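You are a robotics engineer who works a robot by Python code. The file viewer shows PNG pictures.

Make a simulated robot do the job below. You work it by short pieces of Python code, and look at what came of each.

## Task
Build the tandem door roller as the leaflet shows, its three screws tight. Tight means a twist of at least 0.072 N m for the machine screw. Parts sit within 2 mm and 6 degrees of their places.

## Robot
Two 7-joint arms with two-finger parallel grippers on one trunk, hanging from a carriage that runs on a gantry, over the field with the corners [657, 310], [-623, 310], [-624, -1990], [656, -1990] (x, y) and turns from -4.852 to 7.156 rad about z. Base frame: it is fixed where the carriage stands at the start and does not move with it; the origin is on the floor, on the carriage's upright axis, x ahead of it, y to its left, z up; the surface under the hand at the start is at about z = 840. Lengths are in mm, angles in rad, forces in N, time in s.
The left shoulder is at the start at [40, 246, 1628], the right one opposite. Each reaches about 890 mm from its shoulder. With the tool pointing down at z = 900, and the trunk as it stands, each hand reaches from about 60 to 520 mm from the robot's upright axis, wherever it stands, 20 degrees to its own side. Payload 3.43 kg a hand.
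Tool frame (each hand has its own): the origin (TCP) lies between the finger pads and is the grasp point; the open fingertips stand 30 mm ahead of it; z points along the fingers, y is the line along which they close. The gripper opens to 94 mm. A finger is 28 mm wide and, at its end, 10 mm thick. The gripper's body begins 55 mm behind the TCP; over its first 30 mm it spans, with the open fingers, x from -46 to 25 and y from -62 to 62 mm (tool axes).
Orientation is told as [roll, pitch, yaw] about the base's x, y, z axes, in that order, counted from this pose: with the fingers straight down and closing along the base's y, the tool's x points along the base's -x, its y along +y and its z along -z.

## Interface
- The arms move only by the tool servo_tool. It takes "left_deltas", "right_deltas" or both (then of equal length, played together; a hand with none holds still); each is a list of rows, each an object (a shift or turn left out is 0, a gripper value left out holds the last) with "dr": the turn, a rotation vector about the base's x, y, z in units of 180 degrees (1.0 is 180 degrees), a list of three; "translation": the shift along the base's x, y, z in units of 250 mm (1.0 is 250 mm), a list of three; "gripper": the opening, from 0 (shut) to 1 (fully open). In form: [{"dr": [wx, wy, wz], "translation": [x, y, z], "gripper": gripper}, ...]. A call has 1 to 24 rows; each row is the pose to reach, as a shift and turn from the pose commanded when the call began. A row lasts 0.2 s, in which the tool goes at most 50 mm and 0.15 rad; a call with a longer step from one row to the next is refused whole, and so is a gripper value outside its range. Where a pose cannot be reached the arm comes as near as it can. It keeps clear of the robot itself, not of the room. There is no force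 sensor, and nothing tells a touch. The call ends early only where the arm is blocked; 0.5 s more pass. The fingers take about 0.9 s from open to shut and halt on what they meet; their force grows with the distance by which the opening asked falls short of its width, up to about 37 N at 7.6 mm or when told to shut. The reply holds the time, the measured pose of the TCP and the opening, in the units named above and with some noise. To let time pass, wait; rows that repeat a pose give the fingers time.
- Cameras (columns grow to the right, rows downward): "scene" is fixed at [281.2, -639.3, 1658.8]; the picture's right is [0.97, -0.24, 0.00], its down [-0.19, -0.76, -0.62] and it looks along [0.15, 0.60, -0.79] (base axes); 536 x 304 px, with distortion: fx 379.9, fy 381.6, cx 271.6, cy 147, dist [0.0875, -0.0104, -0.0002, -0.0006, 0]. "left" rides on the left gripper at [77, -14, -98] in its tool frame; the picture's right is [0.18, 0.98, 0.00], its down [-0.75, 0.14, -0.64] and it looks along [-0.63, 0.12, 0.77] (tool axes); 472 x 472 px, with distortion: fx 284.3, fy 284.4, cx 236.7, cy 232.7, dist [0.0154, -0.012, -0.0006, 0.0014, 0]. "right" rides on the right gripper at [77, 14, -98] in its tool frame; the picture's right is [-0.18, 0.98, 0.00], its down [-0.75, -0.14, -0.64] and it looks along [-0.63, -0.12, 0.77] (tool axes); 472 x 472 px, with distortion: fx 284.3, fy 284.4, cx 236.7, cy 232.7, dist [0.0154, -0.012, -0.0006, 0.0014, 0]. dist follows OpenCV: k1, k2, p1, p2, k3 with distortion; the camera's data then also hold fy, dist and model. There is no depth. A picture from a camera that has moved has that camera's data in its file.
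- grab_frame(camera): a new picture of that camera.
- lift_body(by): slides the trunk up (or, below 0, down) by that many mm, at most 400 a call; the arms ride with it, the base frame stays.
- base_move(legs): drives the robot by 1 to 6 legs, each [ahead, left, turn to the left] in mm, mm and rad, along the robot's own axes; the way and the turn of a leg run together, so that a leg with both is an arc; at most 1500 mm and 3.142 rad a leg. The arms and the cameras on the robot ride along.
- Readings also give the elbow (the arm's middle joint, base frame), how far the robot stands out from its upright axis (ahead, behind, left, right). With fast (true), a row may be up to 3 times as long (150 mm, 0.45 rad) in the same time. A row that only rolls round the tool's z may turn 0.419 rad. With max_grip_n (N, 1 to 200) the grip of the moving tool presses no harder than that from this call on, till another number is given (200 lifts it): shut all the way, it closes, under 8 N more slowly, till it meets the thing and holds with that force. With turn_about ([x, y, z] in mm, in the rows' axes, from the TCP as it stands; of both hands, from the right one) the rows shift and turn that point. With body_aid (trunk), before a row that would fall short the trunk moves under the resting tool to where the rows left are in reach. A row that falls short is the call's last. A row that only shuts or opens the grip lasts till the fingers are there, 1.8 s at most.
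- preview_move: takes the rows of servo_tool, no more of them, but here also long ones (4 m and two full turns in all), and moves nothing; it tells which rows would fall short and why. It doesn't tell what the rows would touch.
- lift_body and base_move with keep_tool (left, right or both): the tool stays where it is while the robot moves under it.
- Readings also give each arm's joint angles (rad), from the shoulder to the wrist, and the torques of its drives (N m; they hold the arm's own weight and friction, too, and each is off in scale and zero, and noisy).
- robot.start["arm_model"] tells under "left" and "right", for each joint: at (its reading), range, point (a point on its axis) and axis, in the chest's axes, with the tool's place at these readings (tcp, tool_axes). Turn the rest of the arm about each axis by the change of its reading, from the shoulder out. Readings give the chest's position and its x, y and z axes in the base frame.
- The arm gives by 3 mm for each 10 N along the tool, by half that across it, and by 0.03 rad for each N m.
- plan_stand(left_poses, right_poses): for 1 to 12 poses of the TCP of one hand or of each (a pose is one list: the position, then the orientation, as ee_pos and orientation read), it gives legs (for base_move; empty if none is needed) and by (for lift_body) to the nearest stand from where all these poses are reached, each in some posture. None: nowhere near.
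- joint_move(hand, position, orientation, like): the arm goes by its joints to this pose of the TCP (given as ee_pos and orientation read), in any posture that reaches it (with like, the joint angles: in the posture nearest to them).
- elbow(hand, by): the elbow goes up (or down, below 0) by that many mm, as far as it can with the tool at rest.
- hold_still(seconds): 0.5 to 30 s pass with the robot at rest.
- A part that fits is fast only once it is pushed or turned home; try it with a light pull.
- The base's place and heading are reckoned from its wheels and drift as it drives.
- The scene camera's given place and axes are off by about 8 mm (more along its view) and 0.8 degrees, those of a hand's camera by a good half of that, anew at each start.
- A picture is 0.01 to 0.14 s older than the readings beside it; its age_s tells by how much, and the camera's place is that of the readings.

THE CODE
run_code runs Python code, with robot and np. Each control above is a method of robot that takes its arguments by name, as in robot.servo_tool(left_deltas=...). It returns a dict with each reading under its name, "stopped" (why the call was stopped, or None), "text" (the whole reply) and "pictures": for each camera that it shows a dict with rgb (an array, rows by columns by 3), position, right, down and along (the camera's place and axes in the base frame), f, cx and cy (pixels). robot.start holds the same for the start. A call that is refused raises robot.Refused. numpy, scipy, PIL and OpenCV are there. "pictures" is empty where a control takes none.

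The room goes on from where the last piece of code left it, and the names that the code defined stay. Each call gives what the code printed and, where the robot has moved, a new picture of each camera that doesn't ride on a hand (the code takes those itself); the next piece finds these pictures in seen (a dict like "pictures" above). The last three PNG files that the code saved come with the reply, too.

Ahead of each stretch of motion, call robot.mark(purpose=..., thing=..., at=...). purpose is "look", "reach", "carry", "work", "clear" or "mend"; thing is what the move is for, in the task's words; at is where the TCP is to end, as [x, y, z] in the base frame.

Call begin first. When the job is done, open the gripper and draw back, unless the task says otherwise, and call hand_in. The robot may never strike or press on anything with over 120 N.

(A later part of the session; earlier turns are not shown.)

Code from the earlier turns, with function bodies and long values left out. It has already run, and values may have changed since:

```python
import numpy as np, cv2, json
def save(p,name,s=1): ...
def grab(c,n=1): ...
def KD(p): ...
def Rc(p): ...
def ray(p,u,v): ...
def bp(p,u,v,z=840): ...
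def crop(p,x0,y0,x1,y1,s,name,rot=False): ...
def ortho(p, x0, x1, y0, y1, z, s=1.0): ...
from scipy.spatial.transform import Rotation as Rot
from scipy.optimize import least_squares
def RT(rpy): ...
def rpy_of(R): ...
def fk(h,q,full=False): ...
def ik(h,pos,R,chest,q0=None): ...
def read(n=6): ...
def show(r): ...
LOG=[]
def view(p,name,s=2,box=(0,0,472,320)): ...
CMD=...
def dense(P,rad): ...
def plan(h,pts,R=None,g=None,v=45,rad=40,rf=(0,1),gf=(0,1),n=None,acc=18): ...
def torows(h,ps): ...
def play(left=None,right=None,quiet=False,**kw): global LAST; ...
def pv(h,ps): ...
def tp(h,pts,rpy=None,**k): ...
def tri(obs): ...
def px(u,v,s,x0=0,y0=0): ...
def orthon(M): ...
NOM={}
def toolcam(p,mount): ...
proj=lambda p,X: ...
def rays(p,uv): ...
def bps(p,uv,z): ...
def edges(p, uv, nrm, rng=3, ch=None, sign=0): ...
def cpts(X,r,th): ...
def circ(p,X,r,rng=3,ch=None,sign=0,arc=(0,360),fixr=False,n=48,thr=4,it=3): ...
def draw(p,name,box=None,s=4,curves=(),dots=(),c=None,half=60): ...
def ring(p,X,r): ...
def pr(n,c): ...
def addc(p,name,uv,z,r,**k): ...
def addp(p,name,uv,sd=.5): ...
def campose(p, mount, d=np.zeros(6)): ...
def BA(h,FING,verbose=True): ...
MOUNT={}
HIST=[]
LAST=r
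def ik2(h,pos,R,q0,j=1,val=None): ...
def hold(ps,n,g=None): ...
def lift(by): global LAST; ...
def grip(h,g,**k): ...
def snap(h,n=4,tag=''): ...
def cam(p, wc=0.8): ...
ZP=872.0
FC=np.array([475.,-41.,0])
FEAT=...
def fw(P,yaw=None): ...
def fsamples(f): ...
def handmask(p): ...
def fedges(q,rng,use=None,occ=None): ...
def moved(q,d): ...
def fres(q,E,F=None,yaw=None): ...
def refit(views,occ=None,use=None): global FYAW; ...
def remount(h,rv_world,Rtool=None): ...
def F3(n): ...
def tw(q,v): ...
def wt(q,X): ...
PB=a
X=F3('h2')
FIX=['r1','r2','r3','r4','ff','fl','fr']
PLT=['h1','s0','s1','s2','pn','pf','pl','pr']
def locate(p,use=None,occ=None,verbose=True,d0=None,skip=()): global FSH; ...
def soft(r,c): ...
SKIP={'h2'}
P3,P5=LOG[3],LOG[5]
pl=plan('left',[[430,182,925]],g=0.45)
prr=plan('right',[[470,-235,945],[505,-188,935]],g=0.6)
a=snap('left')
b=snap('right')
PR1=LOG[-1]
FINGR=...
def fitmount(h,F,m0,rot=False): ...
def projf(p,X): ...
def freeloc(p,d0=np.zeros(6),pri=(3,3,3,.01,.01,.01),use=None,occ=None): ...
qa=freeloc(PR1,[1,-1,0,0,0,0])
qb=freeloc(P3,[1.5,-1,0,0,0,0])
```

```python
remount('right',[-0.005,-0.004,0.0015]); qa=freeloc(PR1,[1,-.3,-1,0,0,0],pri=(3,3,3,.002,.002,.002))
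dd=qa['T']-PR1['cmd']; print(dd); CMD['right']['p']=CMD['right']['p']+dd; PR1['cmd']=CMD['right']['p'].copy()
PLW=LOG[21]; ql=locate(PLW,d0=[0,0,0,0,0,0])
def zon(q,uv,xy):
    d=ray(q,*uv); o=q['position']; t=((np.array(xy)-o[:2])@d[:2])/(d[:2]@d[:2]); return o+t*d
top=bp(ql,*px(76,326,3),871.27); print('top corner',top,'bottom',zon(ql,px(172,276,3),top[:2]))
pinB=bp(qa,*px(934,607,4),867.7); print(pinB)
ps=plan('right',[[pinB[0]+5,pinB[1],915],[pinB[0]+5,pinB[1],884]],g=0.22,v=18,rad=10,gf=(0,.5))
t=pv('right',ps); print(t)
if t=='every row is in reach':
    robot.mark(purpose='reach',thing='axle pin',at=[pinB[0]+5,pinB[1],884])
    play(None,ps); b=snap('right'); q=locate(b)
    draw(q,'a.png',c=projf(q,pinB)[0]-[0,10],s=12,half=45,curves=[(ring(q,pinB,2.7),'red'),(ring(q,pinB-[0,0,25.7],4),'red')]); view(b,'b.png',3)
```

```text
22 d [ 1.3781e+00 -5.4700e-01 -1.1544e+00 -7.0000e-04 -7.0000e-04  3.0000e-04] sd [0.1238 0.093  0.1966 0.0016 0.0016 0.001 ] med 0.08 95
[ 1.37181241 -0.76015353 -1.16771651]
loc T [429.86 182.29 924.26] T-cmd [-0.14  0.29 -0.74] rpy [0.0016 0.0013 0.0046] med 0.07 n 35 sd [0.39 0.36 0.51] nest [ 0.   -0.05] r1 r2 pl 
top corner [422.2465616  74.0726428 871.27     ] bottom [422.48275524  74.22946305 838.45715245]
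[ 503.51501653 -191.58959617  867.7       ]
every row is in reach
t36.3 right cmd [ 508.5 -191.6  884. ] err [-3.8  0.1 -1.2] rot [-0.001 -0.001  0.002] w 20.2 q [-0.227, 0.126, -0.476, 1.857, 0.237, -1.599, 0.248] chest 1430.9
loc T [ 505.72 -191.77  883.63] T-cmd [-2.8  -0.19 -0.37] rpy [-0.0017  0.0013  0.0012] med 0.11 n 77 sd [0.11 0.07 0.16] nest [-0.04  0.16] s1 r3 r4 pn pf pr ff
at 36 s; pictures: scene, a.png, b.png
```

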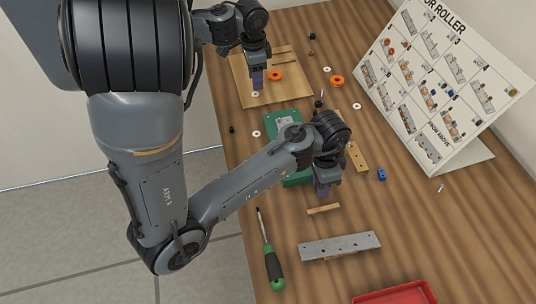

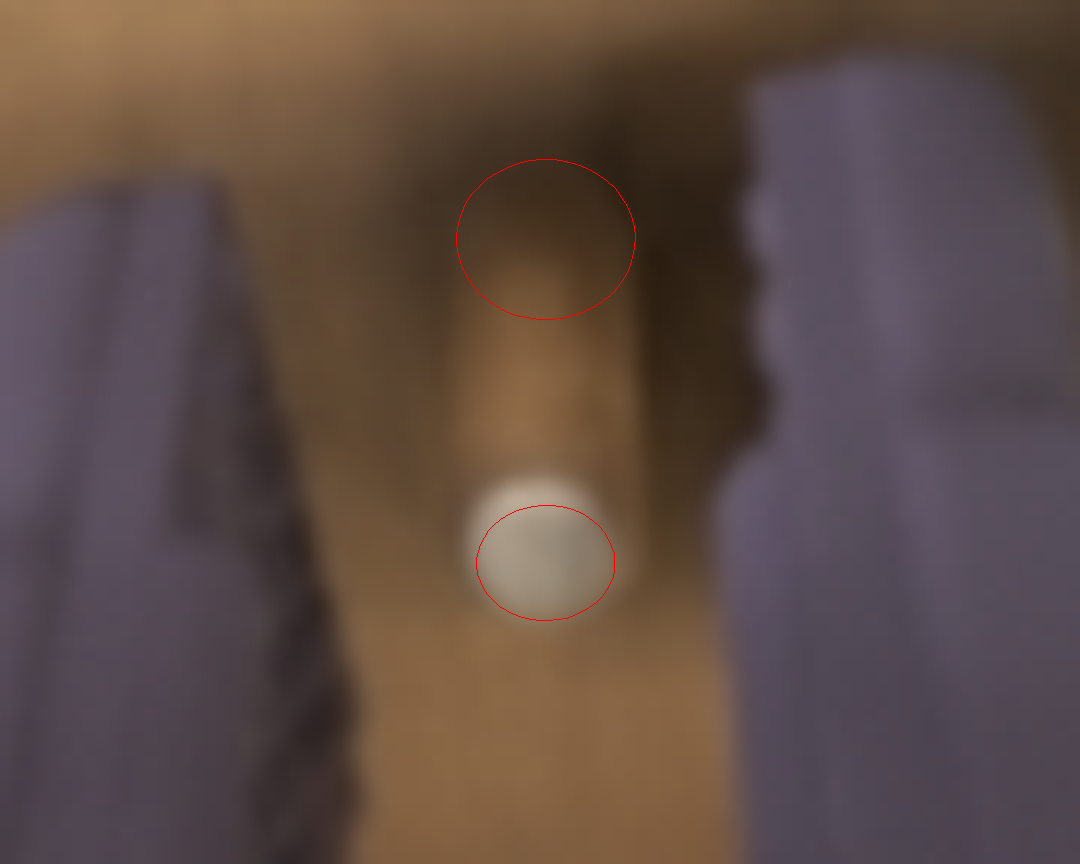

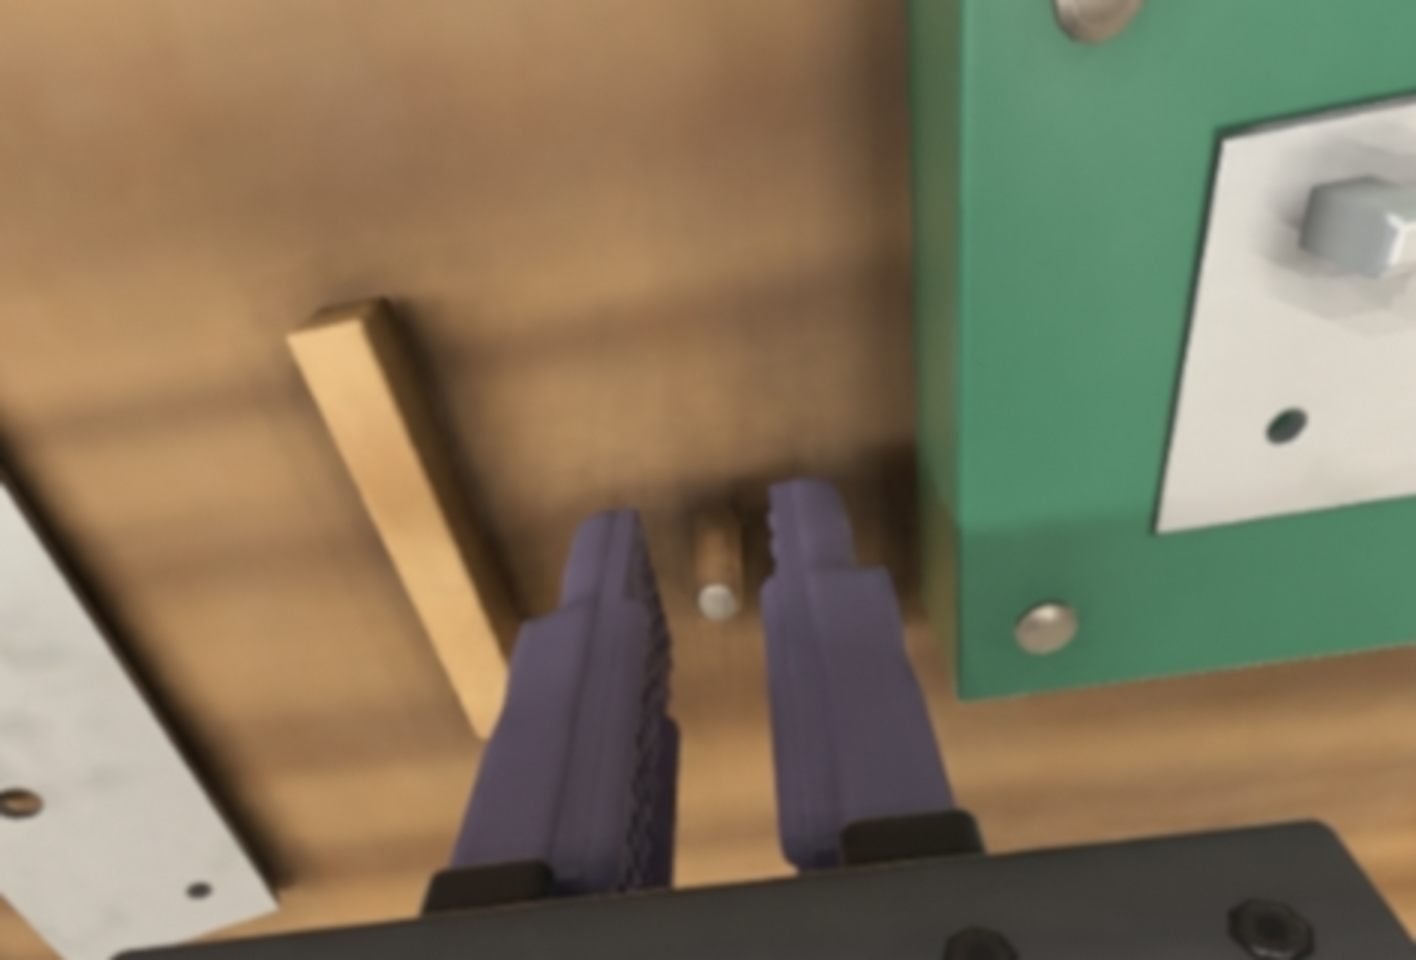

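```python
play(None,plan('right',[CMD['right']['p']+[3,0.1,0]],v=3))
b0=snap('right'); q0=locate(b0)
grip('right',0)
b1=snap('right'); q1=locate(b1)
ZT=838.5
for q in (q0,q1):
    c=circ(q,[503.7,-191.6,866.3],3,ch=[0,0,1],sign=-1,rng=2.5); pr('top',c); print(wt(q,c['X']).round(2))
off=wt(q0,circ(q0,[503.7,-191.6,866.3],3,ch=[0,0,1],sign=-1,rng=2.5)['X']); zb=q1['T'][2]-ZT; print('bottom at tool z',zb)
H=F3('h1'); tgt=[H[0]+off[0]+1,H[1],ZP+zb+7]
ps=plan('right',[[CMD['right']['p'][0],-191.5,950],[tgt[0],tgt[1],950],tgt],rad=25)
t=pv('right',ps); print(t)
if t=='every row is in reach':
    robot.mark(purpose='carry',thing='axle pin',at=tgt)
    play(None,ps); b=snap('right'); q=locate(b,skip=['h1'])
    c=circ(q,tw(q,[off[0],0,zb-2]),4,ch=[1,0,0],sign=-1,arc=(135,225),fixr=True,rng=2.5,n=90); pr('pin',c); print(wt(q,c['X']),'hole',H,'by top',tw(q,[off[0],0,zb]))
    draw(q,'a.png',c=c['uv'],s=14,half=35,curves=[(ring(q,c['X'],4),'red'),(ring(q,H,4.15),'yellow')],dots=[(c['e'],'blue')]); draw(q,'b.png',dots=[(e,'red') for n,i,e,nr in q['E']])
```

```text
t37.0 right cmd [ 511.5 -191.5  884. ] err [-2.5  2.4  1.2] rot [ 0.001 -0.003  0.002] w 20.2 q [-0.215, 0.12, -0.475, 1.848, 0.236, -1.6, 0.246] chest 1430.9
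loc T [ 510.11 -190.53  884.02] T-cmd [-1.4   0.96  0.02] rpy [-0.0014  0.0004  0.0006] med 0.12 n 74 sd [0.11 0.07 0.17] nest [-0.03  0.18] s1 r4 pn pf pr ff 
t37.8 right cmd [ 511.5 -191.5  884. ] err [-2.5  2.4  1.1] rot [ 0.001 -0.003  0.002] w 6.4 q [-0.215, 0.12, -0.475, 1.848, 0.236, -1.6, 0.246] chest 1430.9
loc T [ 510.16 -190.51  883.98] T-cmd [-1.36  0.98 -0.02] rpy [-0.0014  0.0003  0.0004] med 0.12 n 74 sd [0.11 0.08 0.18] nest [-0.04  0.17] s1 r4 pn pf pr ff 
top [ 503.75 -191.46  866.3 ] r 3.23 med 0.16 n 48
[ 6.35 -0.9  17.72]
top [ 504.04 -190.76  866.3 ] r 3.57 med 0.08 n 22
[ 6.12 -0.22 17.68]
bottom at tool z 45.478404194020754
every row is in reach
t39.6 right cmd [475.  -76.8 924.5] err [-2.   2.1 -0.4] rot [ 0.001 -0.001  0.002] w 6.4 q [-0.065, 0.133, -0.86, 1.864, 0.248, -1.724, 0.616] chest 1430.9
loc T [474.28 -75.57 924.17] T-cmd [-0.72  1.2  -0.31] rpy [-0.0011  0.0045  0.0034] med 0.11 n 220 sd [0.06 0.1  0.08] nest [-0.04  0.1 ] s0 s1 s2 r3 r4 pn pf pr ff fr 
pin [468.44 -75.68 880.72] r 4.0 med 0.06 n 22
[ 5.64316402 -0.05247783 43.47525753] hole [467.64961111 -76.7691393  872.        ] by top [467.72145928 -75.63699475 878.72132061]
at 40 s; pictures: scene, a.png, b.png
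```

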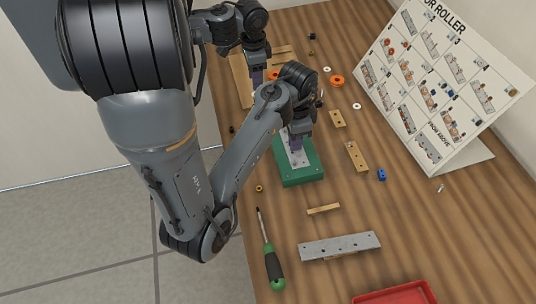

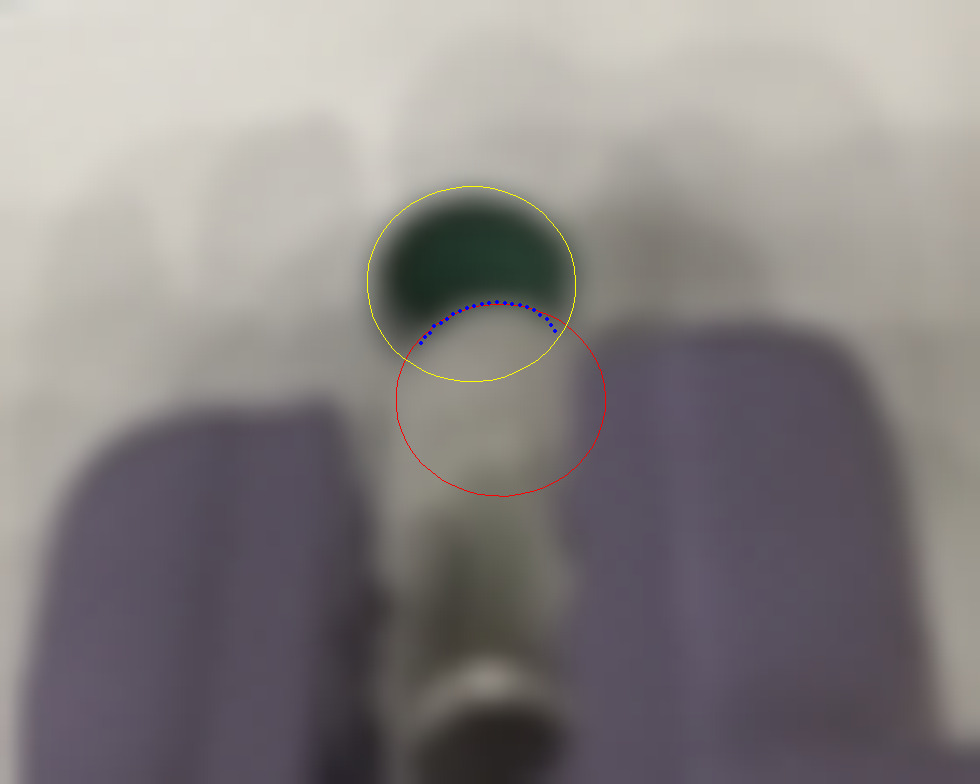

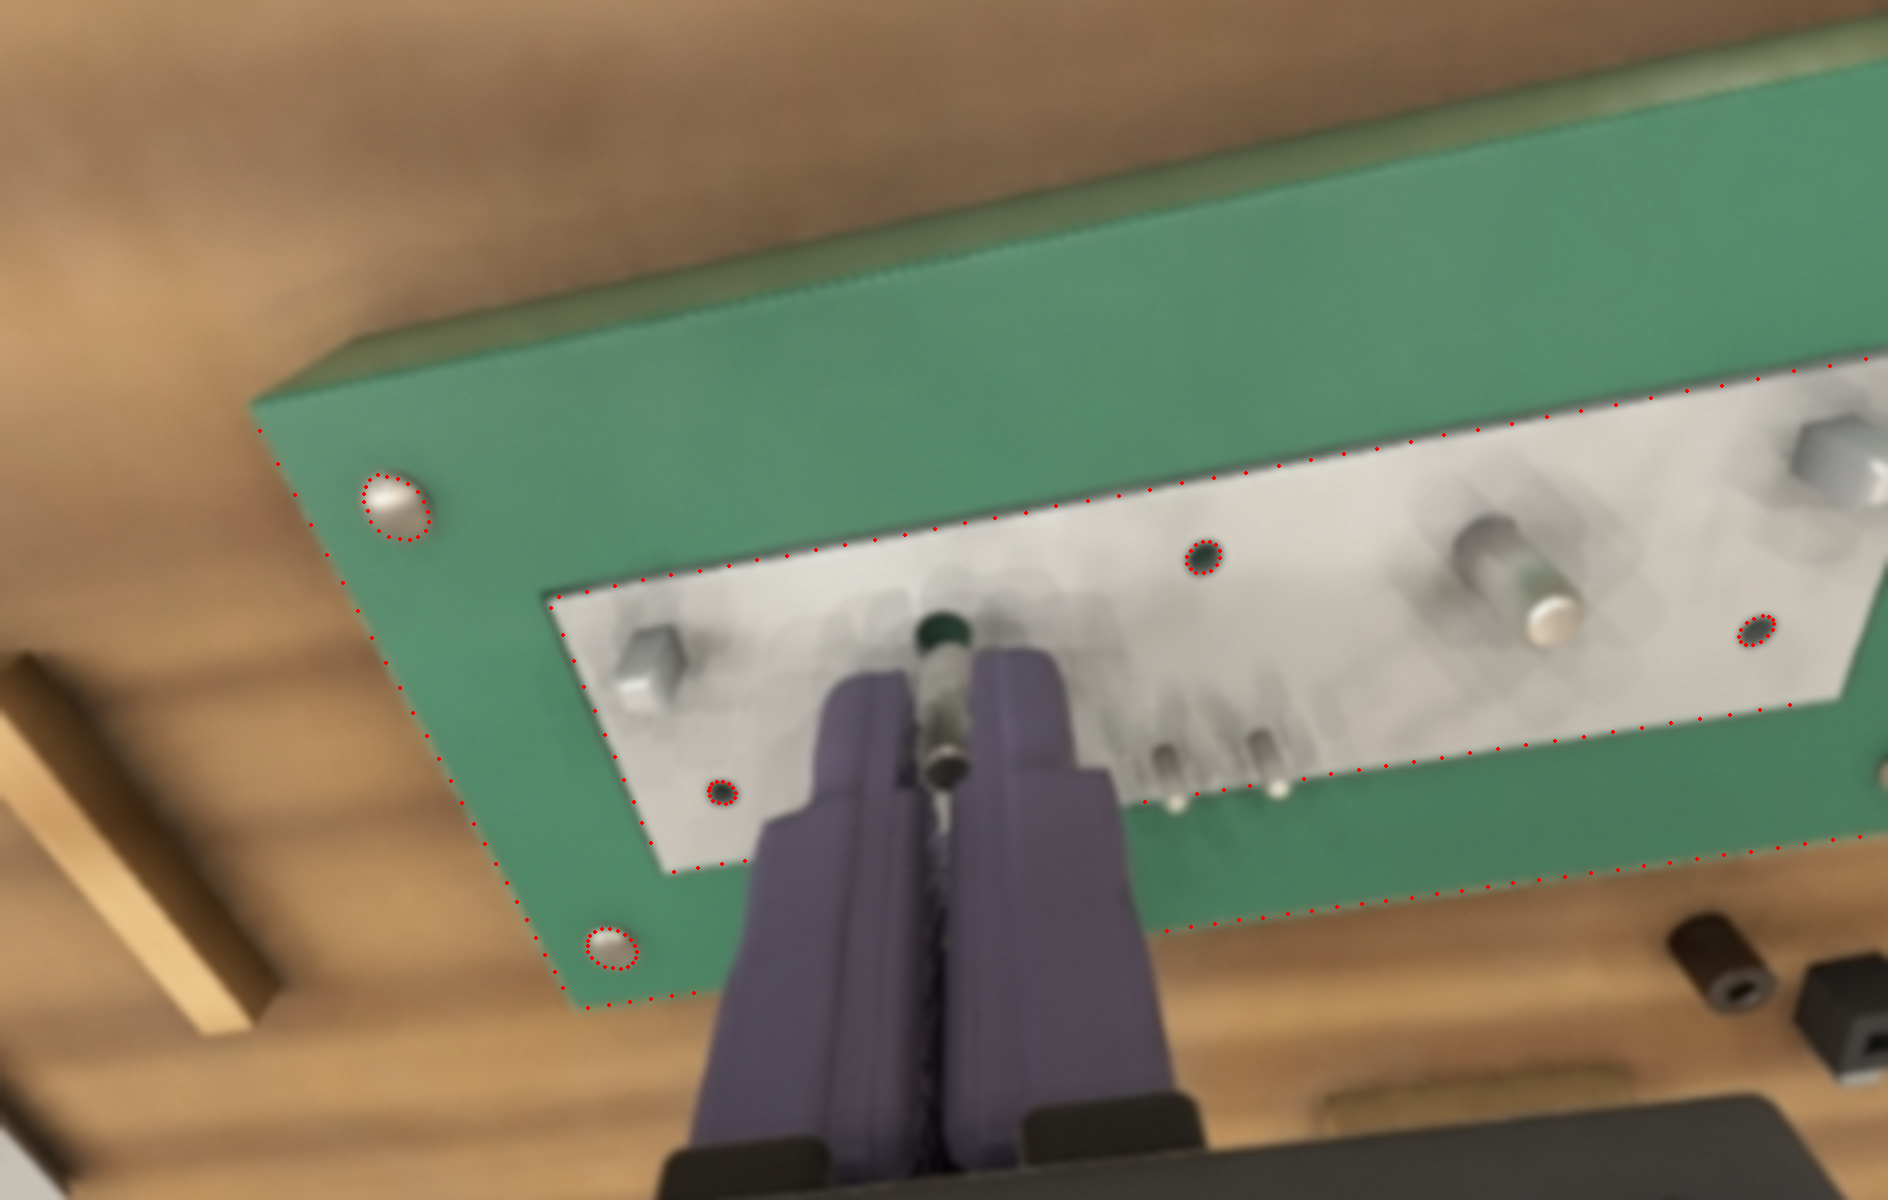

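```python
PR2=b
qa=freeloc(PR2,[-.7,1,-.3,0,0,0],use=[n for n in FEAT if n not in('h1','h2')]); remount('right',qa['d'][3:]*.8); q=locate(PR2,skip=['h1'])
c0=CMD['right']['p']
play(None,plan('right',[c0+[-.3,-1.15,-4],c0+[-.3,-1.15,-8]],v=3,rad=1))
b=snap('right'); q=locate(b,skip=['h1']); print(tw(q,[6.1,0,zb]))
draw(q,'a.png',c=c['uv'],s=14,half=35,curves=[(ring(q,H,4.15),'yellow')])
```

```text
26 d [-0.2921  0.9467 -0.2273 -0.0024  0.0064  0.0022] sd [0.0484 0.0917 0.067  0.0009 0.001  0.0005] med 0.13 226
loc T [474.19 -75.47 924.28] T-cmd [-0.81  1.3  -0.2 ] rpy [-0.0005  0.0018  0.0009] med 0.11 n 220 sd [0.06 0.09 0.08] nest [-0.12  0.06] s0 s1 s2 r3 r4 pn pf pr ff fr 
t40.8 right cmd [474.7 -77.9 916.5] err [-1.7  1.9  0.5] rot [ 0.001 -0.001  0.002] w 6.4 q [-0.073, 0.134, -0.855, 1.848, 0.248, -1.702, 0.611] chest 1430.9
loc T [473.01 -76.65 916.19] T-cmd [-1.69  1.27 -0.29] rpy [-0.0001  0.0016  0.0014] med 0.11 n 215 sd [0.05 0.08 0.07] nest [-0.08  0.18] s0 s1 s2 r3 r4 pn pf pr ff fr 
[466.83857239 -76.66665396 870.7169184 ]
at 41 s; pictures: scene, a.png
```

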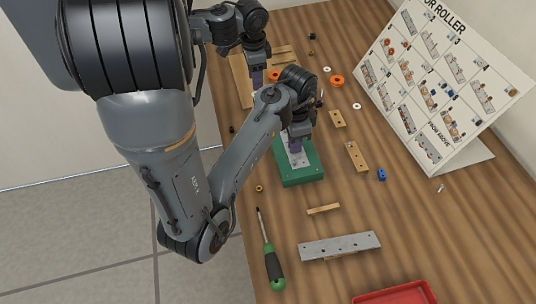

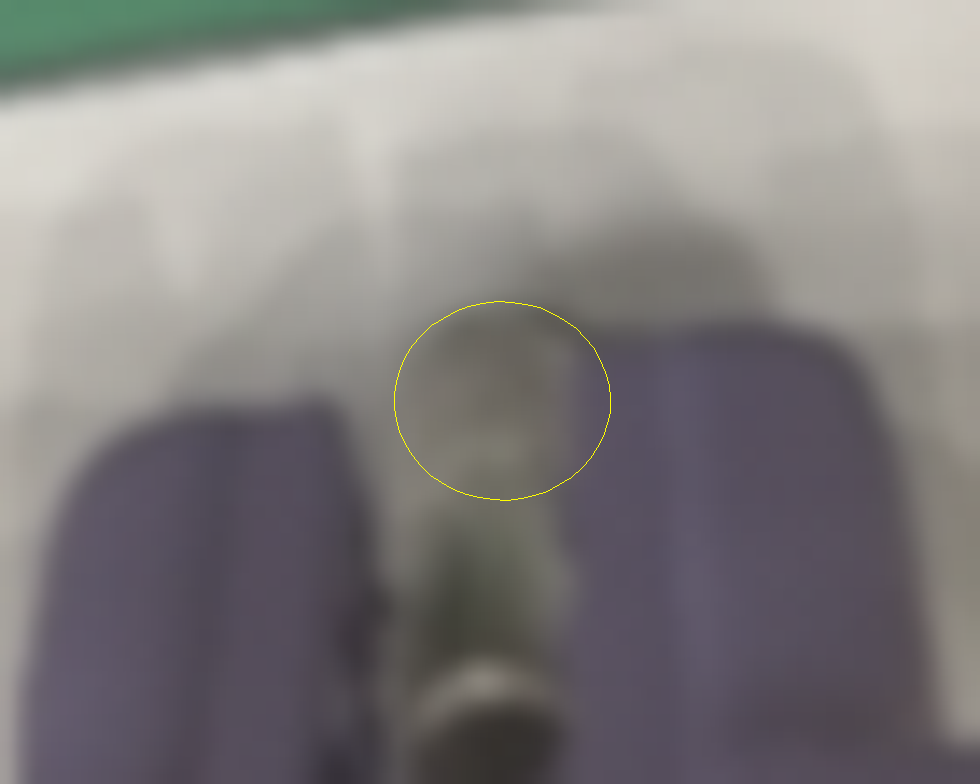

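```python
robot.mark(purpose='work',thing='axle pin',at=[473.5,-76.7,912.5])
c0=CMD['right']['p']
play(None,plan('right',[c0+[.3,-.1,-2],c0+[.3,-.1,-9]],v=2.2,rad=1))
b=snap('right'); q=locate(b,skip=['h1']); print(tw(q,[6.1,0,zb]))
draw(q,'a.png',c=c['uv'],s=14,half=35,curves=[(ring(q,H,4.15),'yellow'),(ring(q,H+[0,0,23],2.7),'red')])
```

```text
t42.1 right cmd [475.  -78.  907.5] err [-2.9  1.8  7. ] rot [-0.     0.002  0.001] w 6.4 q [-0.075, 0.127, -0.852, 1.838, 0.246, -1.696, 0.607] chest 1431.1
loc T [473.17 -76.24 914.  ] T-cmd [-1.83  1.78  6.52] rpy [-0.0004  0.0049  0.0014] med 0.1 n 215 sd [0.04 0.08 0.07] nest [-0.09  0.24] s0 s1 s2 r3 r4 pn pf pr ff fr 
[466.84565896 -76.2635326  868.55140971]
at 42 s; pictures: scene, a.png
```

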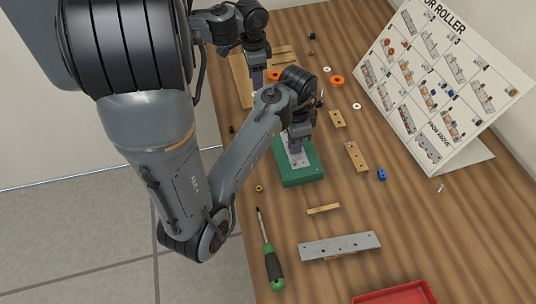

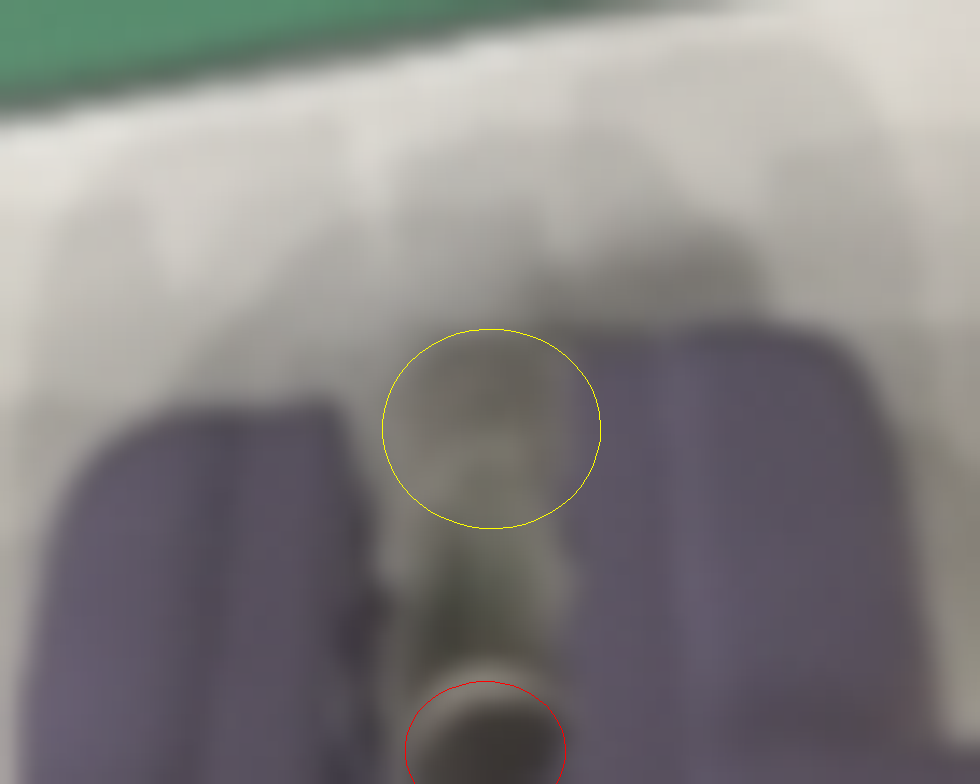

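```python
c0=CMD['right']['p']
play(None,plan('right',[[c0[0],c0[1],918.0]],v=4))
b=snap('right'); q=locate(b,use=PLT,skip=['h1']); qf=locate(b,use=FIX); print(LAST['right_joint torques'],[h['tq'] for h in HIST[-3:-1]])
draw(q,'a.png',c=c['uv'],s=14,half=35,curves=[(ring(q,H,4.15),'yellow'),(ring(q,H+[0,0,23],2.7),'red')])
```

```text
t43.1 right cmd [475. -78. 918.] err [-2.3  0.9 -1.8] rot [-0.001  0.001  0.001] w 6.4 q [-0.072, 0.133, -0.855, 1.845, 0.246, -1.703, 0.609] chest 1430.7
loc T [473.19 -76.23 913.96] T-cmd [-1.81  1.79 -4.04] rpy [0.003  0.0044 0.0017] med 0.12 n 118 sd [0.06 0.1  0.09] nest [0. 0.] s0 s1 s2 pn pf pr 
loc T [472.98 -76.54 915.74] T-cmd [-2.02  1.48 -2.26] rpy [-0.0006  0.002   0.0013] med 0.07 n 97 sd [0.19 0.21 0.2 ] nest [ 0.01 -0.01] r3 r4 ff fr 
[8.68, -6.74, 2.1, 14.8, 0.48, 0.23, -0.19] [array([ 7.61, -5.6 ,  0.89, 12.88,  0.43,  0.11, -0.2 ]), array([ 5.27, -3.96,  0.99,  6.68,  0.34,  0.96, -0.19])]
at 43 s; pictures: scene, a.png
```

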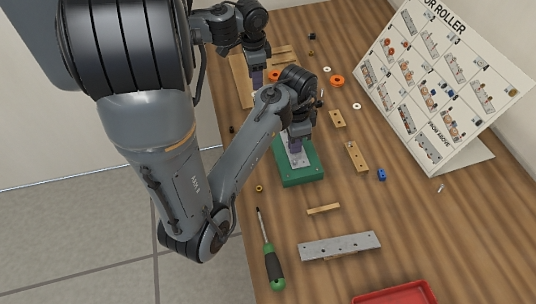

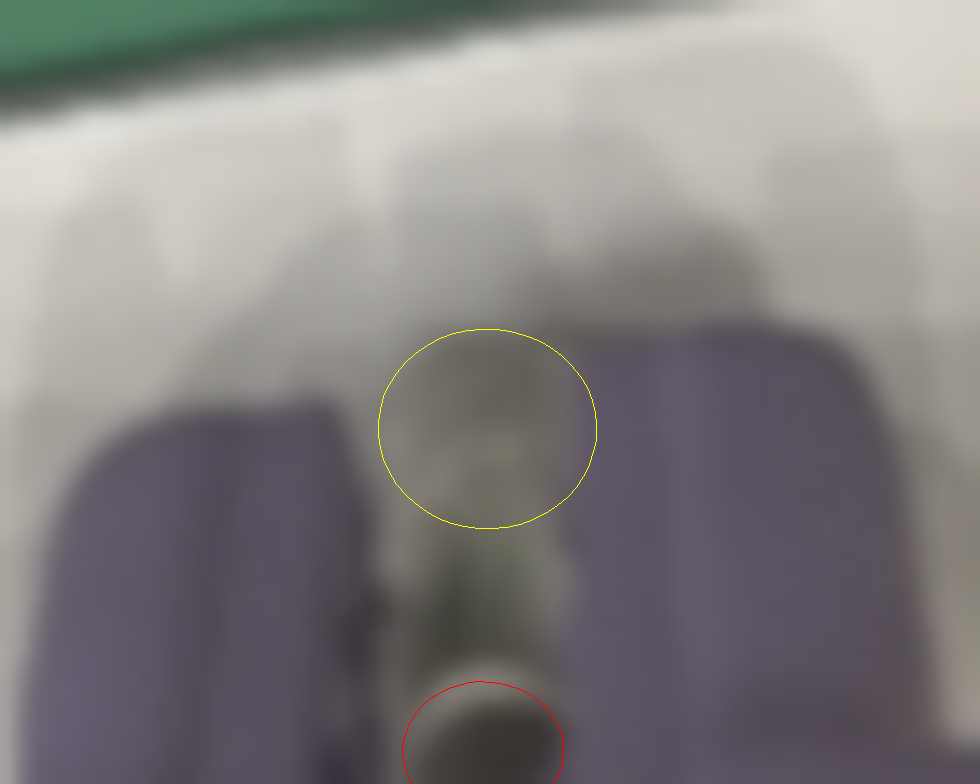

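```python
robot.mark(purpose='clear',thing='axle pin',at=[455,-135,950])
c0=CMD['right']
def P_(h,p,g=None,R=None): return dict(p=np.array(p,float),R=CMD[h]['R'] if R is None else R,g=CMD[h]['g'] if g is None else g)
x,y=c0['p'][:2]
play(None,[P_('right',[x,y,915]),P_('right',[x,y,912.8]),P_('right',[x,y,912.8]),P_('right',[x,y,912.8],.22),P_('right',[x,y,912.8],.22)],quiet=True)
play(None,plan('right',[[x,y,945],[455,-135,950]],g=0.4,rad=20,gf=(.3,1)))
b=snap('right'); SKIP={'h1','h2'}; q=locate(b); qf=locate(b,use=FIX); qp=locate(b,use=PLT); PR3=b
cv=[]
for n in ('h1','h2'): cv+=[(ring(q,F3(n),4.15),'yellow'),(ring(q,F3(n)+[0,0,23],2.9),'red')]
draw(q,'a.png',box=(290,80,470,190),s=9,curves=cv)
```

```text
t45.5 right cmd [ 455. -135.  950.] err [-2.5  0.4  0.5] rot [0.004 0.002 0.002] w 37.5 q [-0.185, 0.248, -0.764, 2.077, 0.257, -1.775, 0.538] chest 1430.9
loc T [ 453.18 -134.86  949.81] T-cmd [-1.82  0.14 -0.19] rpy [0.0041 0.0011 0.0008] med 0.13 n 184 sd [0.11 0.12 0.2 ] nest [-0.16  0.18] s0 s1 r3 r4 pn pf pr ff fr 
loc T [ 452.68 -135.01  950.49] T-cmd [-2.32 -0.01  0.49] rpy [0.005  0.0008 0.0003] med 0.08 n 98 sd [0.25 0.18 0.36] nest [0.01 0.  ] r3 r4 ff fr 
loc T [ 453.61 -134.91  949.28] T-cmd [-1.39  0.09 -0.72] rpy [0.0055 0.0031 0.0017] med 0.07 n 86 sd [0.14 0.16 0.24] nest [0. 0.] s0 s1 pn pf pr
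at 45 s; pictures: scene, a.png
```

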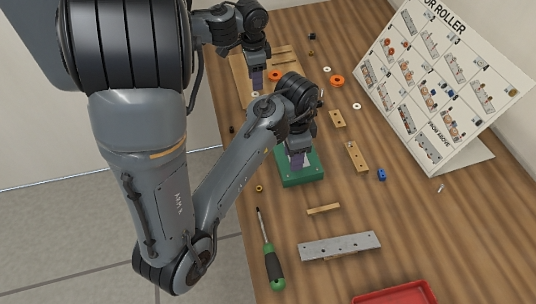

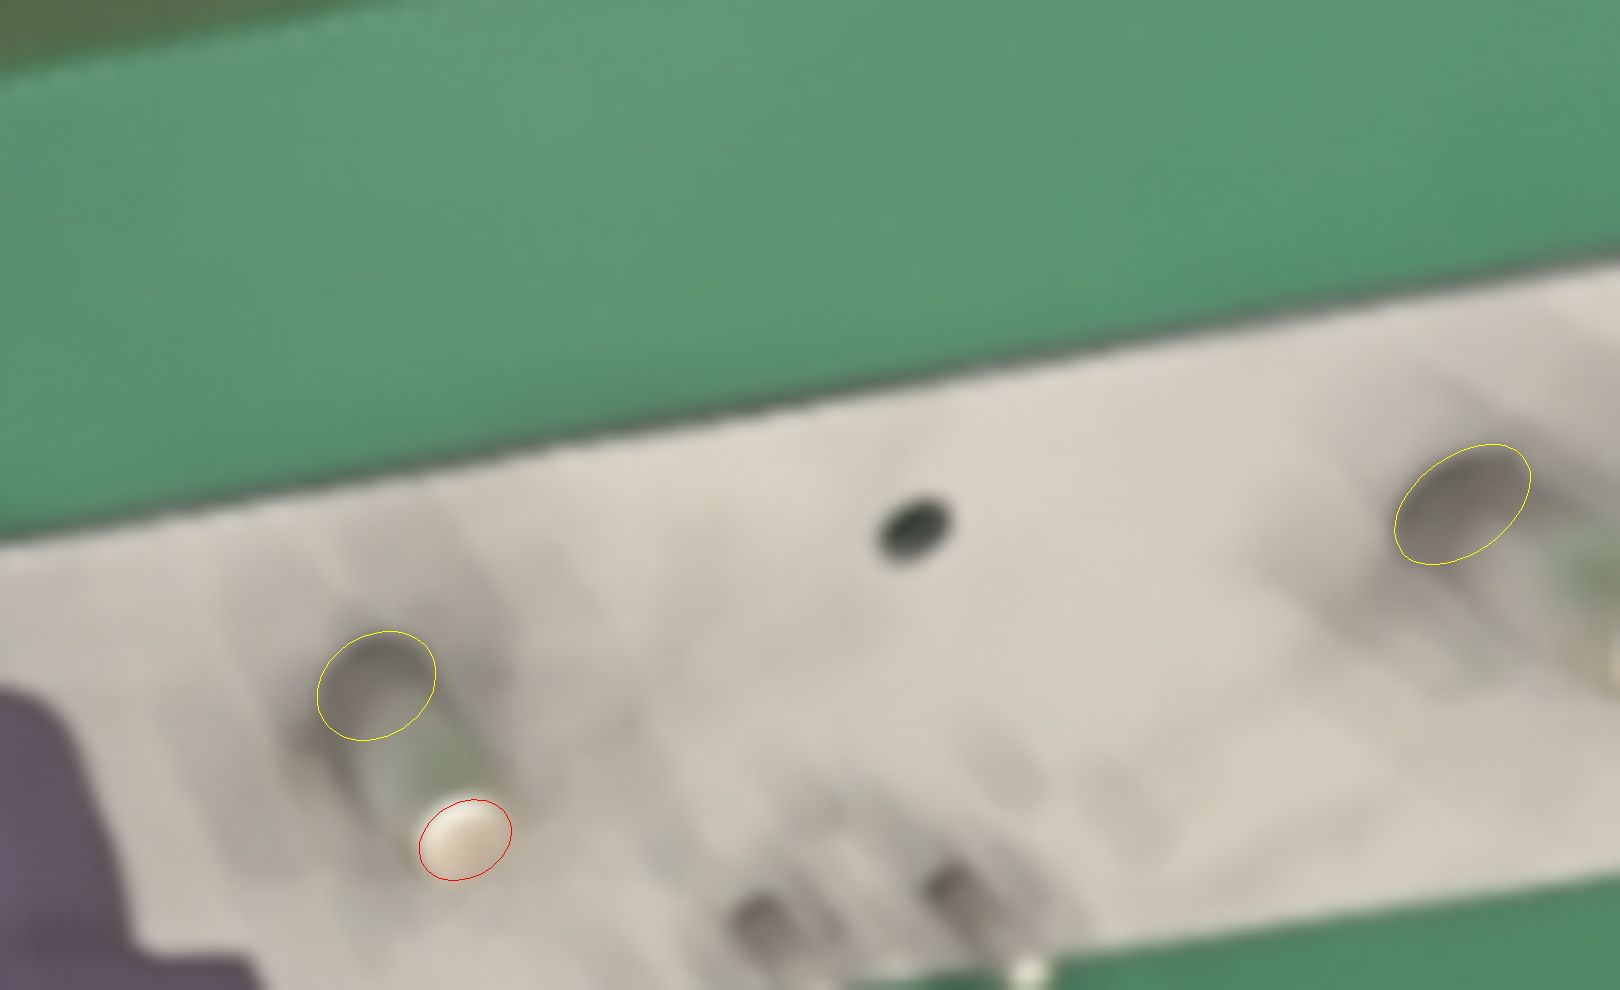

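```python
def cylpts(q,v,th):
    x,y,zt,zb_,r=v; N=np.c_[np.cos(th),np.sin(th),0*th]; P=np.array([x,y,0])+r*N
    face=np.sum(N[:,:2]*(q['position'][:2]-P[:,:2]),1)>0
    P[:,2]=np.where(face,zb_,zt); return P,N
def cylfit(qs,v0,sd=(5,5,3,3,1),ch=None,sign=0,rngs=(4,2,1.5),thr=5,n=60,arc=None,tie=None):
    v=np.array(v0,float); th0=np.linspace(0,2*np.pi,n,endpoint=False)
    if arc is not None: th0=np.radians(np.concatenate([np.arange(a,b,360/n) for a,b in np.reshape(arc,(-1,2))]))
    for rng in rngs:
        D=[]
        for q in qs:
            if q.get('mask') is None: q['mask']=handmask(q)
            P,N=cylpts(q,v,th0); uv=projf(q,P); tg=projf(q,P+.05*np.c_[-N[:,1],N[:,0],N[:,2]])-uv; nr=np.c_[tg[:,1],-tg[:,0]]; nr/=np.linalg.norm(nr,axis=1)[:,None]
            nr*=np.sign(np.sum(nr*(projf(q,P+.05*N)-uv),1))[:,None]
            ok=(uv[:,0]>3)&(uv[:,0]<468)&(uv[:,1]>3)&(uv[:,1]<330); ok[ok]=~q['mask'][uv[ok,1].astype(int),uv[ok,0].astype(int)]
            e,s=edges(q,uv,nr,rng,ch,sign); ok&=s>thr; D.append((q,th0[ok],e[ok],nr[ok]))
        def f(v): return np.concatenate([soft(np.sum((projf(q,cylpts(q,v,th)[0])-e)*nr,1)/.25,max(1,rng-1)) for q,th,e,nr in D if len(th)]+[(v-v0)/np.array(sd)]+([[(v[2]-v[3]-tie)/.02]] if tie else []))
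        so=least_squares(f,v); v=so.x
    s=np.sqrt(np.diag(np.linalg.inv(so.jac.T@so.jac)))
    print('cyl',v.round(2),'sd',s.round(2),'med',round(np.median(np.abs(so.fun))*.25,2),[len(d[1]) for d in D]); return v,D
SKIP={'h1','h2'}
Q={i:locate(LOG[i],verbose=False,d0=np.zeros(6)) for i in (2,6,7,14,20,21)}
vB,D=cylfit([Q[2],Q[7],Q[20],Q[21]],[425,182,848,846,11.9],ch=[0,0,1],sign=-1)
print(bp(Q[7],*px(497,136,4),841))
vD,D=cylfit([Q[6],Q[7],Q[14],Q[20]],[*bp(Q[7],*px(497,136,4),841)[:2],841,839,11.9],ch=[0,0,1],sign=-1)
print('board corner',tri([(Q[7],*px(1142,146,4)),(Q[21],*px(492,67,3)),(Q[20],*px(1676,16,4))]))
print('fix bottom corner',tri([(Q[7],*px(732,367,4)),(Q[21],*px(172,276,3)),(Q[20],*px(1140,283,4))]))
draw(Q[20],'a.png',c=projf(Q[20],vB[:3])[0],s=16,half=30); draw(Q[21],'b.png',c=projf(Q[21],vB[:3])[0],s=16,half=30)
```

```text
cyl [425.64 182.6  848.22 847.97  11.89] sd [0.02 0.03 0.09 0.1  0.02] med 0.17 [60, 60, 60, 60]
[395.99474591  35.67916544 841.        ]
cyl [396.33  35.44 840.59 840.51  11.9 ] sd [0.02 0.02 0.13 0.22 0.03] med 0.13 [18, 60, 33, 30]
board corner (array([377.48107381, 135.30226207, 844.54571987]), [0.4, 0.4, 0.0])
fix bottom corner (array([422.80280158,  74.19672741, 838.53738639]), [0.4, 0.3, 0.1])
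at 45 s; pictures: a.png, b.png
```

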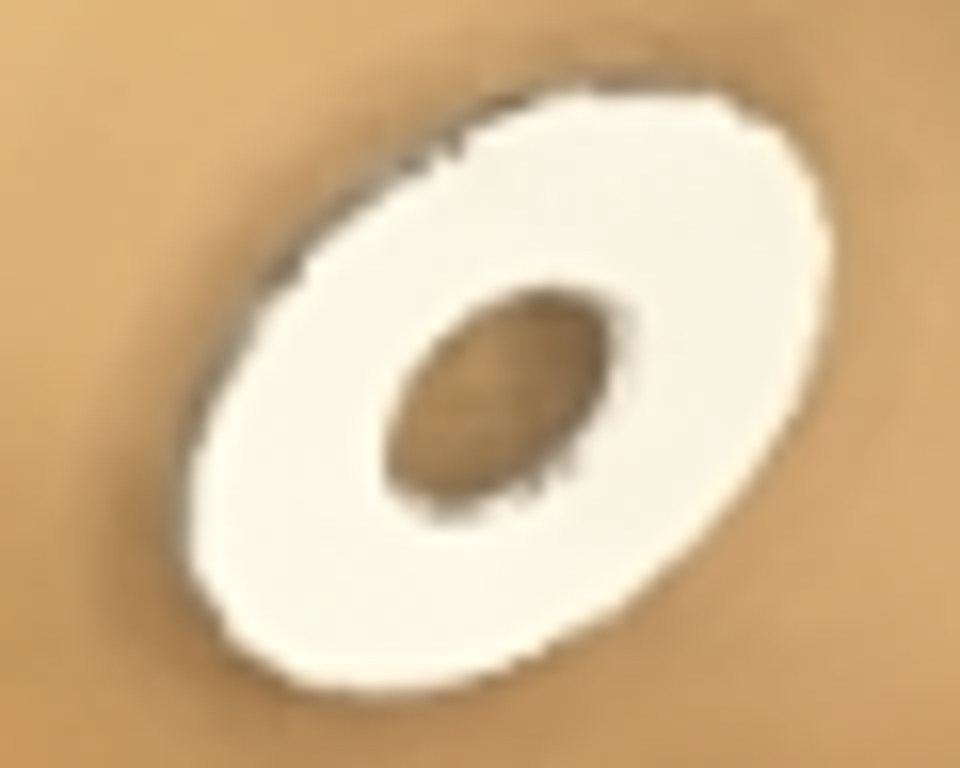

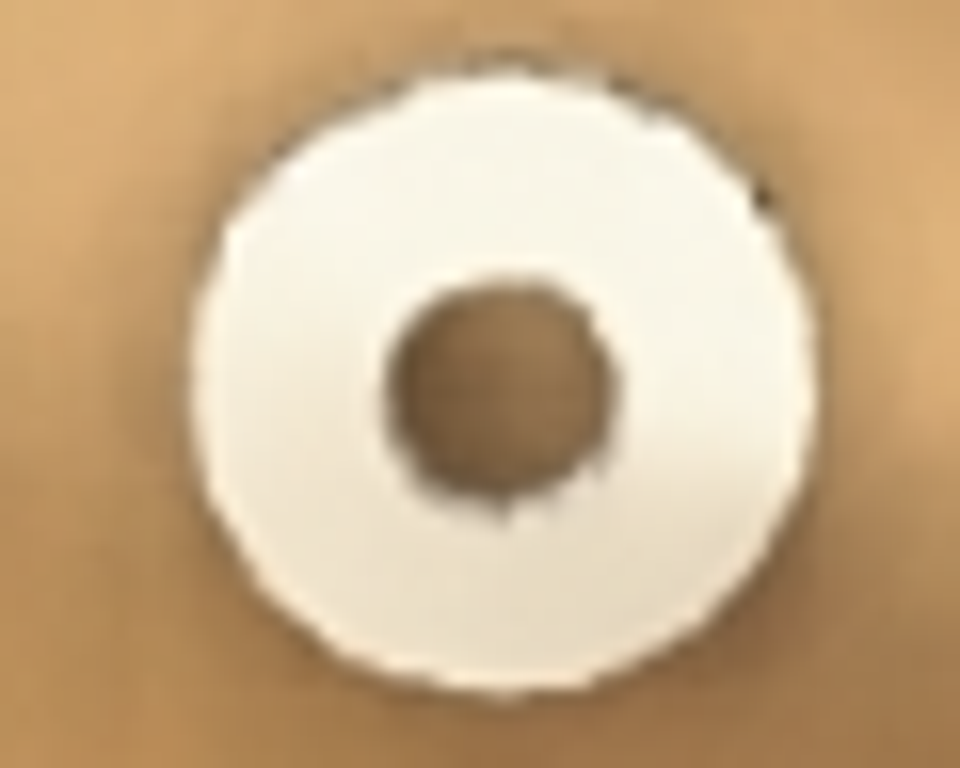

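```python
prr=plan('right',[[420,-280,935]],g=0.4)
pl=plan('left',[[426.8,182.4,900],[426.8,182.4,881]],g=0.35,v=16,rad=8)
print(pv('left',pl),pv('right',prr))
robot.mark(purpose='reach',thing='washer',at=[426.8,182.4,875])
play(pl,prr)
a=snap('left'); q=locate(a)
def washer(q,X,r=11.9,arc=(0,360)):
    v,D=cylfit([q],[X[0],X[1],X[2],X[2],r],sd=(5,5,5,5,.001),ch=[0,0,1],sign=-1,tie=1e-6); return v[:3]
X=washer(q,[425.6,182.6,848]); print('in tool',wt(q,X).round(2)); b=snap('right'); view(b,'b.png',3)
draw(q,'a.png',c=projf(q,X)[0],s=8,half=70,curves=[(ring(q,X,11.9),'red')])
```

```text
every row is in reach every row is in reach
t47.1 left cmd [426.8 182.4 881. ] err [ 0.2 -0.2 -1.1] rot [0.002 0.002 0.004] w 32.5 q [-0.567, 0.012, -0.068, 2.063, 0.367, -1.496, -0.291] chest 1430.9
t47.1 right cmd [ 420. -280.  935.] err [-2.5 -0.1  0.3] rot [0.003 0.004 0.002] w 37.5 q [-0.576, 0.204, -0.274, 2.238, 0.323, -1.634, 0.01] chest 1430.9
Traceback (most recent call last):
  File "code47", line 7, in <module>
    a=snap('left'); q=locate(a)
                      ~~~~~~^^^
  File "code37", line 20, in locate
    so=least_squares(lambda d:np.r_[soft(res(d,E)/.25,max(1,rng-1)),d/PR],d,x_scale=PR); d=so.x
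  File "code37", line 20, in <lambda>
    so=least_squares(lambda d:np.r_[soft(res(d,E)/.25,max(1,rng-1)),d/PR],d,x_scale=PR); d=so.x
                                         ~~~^^^^^
  File "code37", line 16, in res
    return np.concatenate(o)
           ~~~~~~~~~~~~~~^^^
ValueError: need at least one array to concatenate
at 47 s; pictures: scene
```

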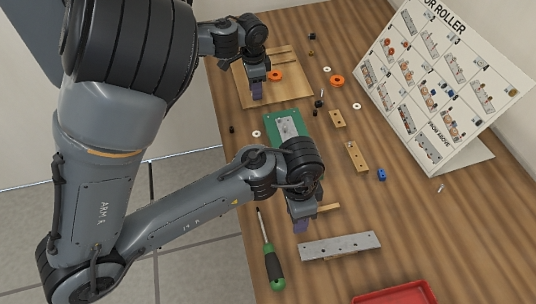

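```python
q=cam(a)
def washer(q,X,r=11.9,arc=None):
    v,D=cylfit([q],[X[0],X[1],X[2],X[2],r],sd=(5,5,5,5,.001),ch=[0,0,1],sign=-1,tie=1e-6,arc=arc); return v[:3]
X=washer(q,[425.6,182.6,848]); print('in tool',wt(q,X).round(2)); b=snap('right'); view(b,'b.png',3)
draw(q,'a.png',c=projf(q,X)[0],s=8,half=70,curves=[(ring(q,X,11.9),'red')])
```

```text
cyl [424.77 182.19 850.22 850.22  11.9 ] sd [0.14 0.05 0.25 0.25 0.  ] med 0.13 [60]
in tool [ 2.05 -0.2  30.65]
at 47 s; pictures: b.png, a.png
```

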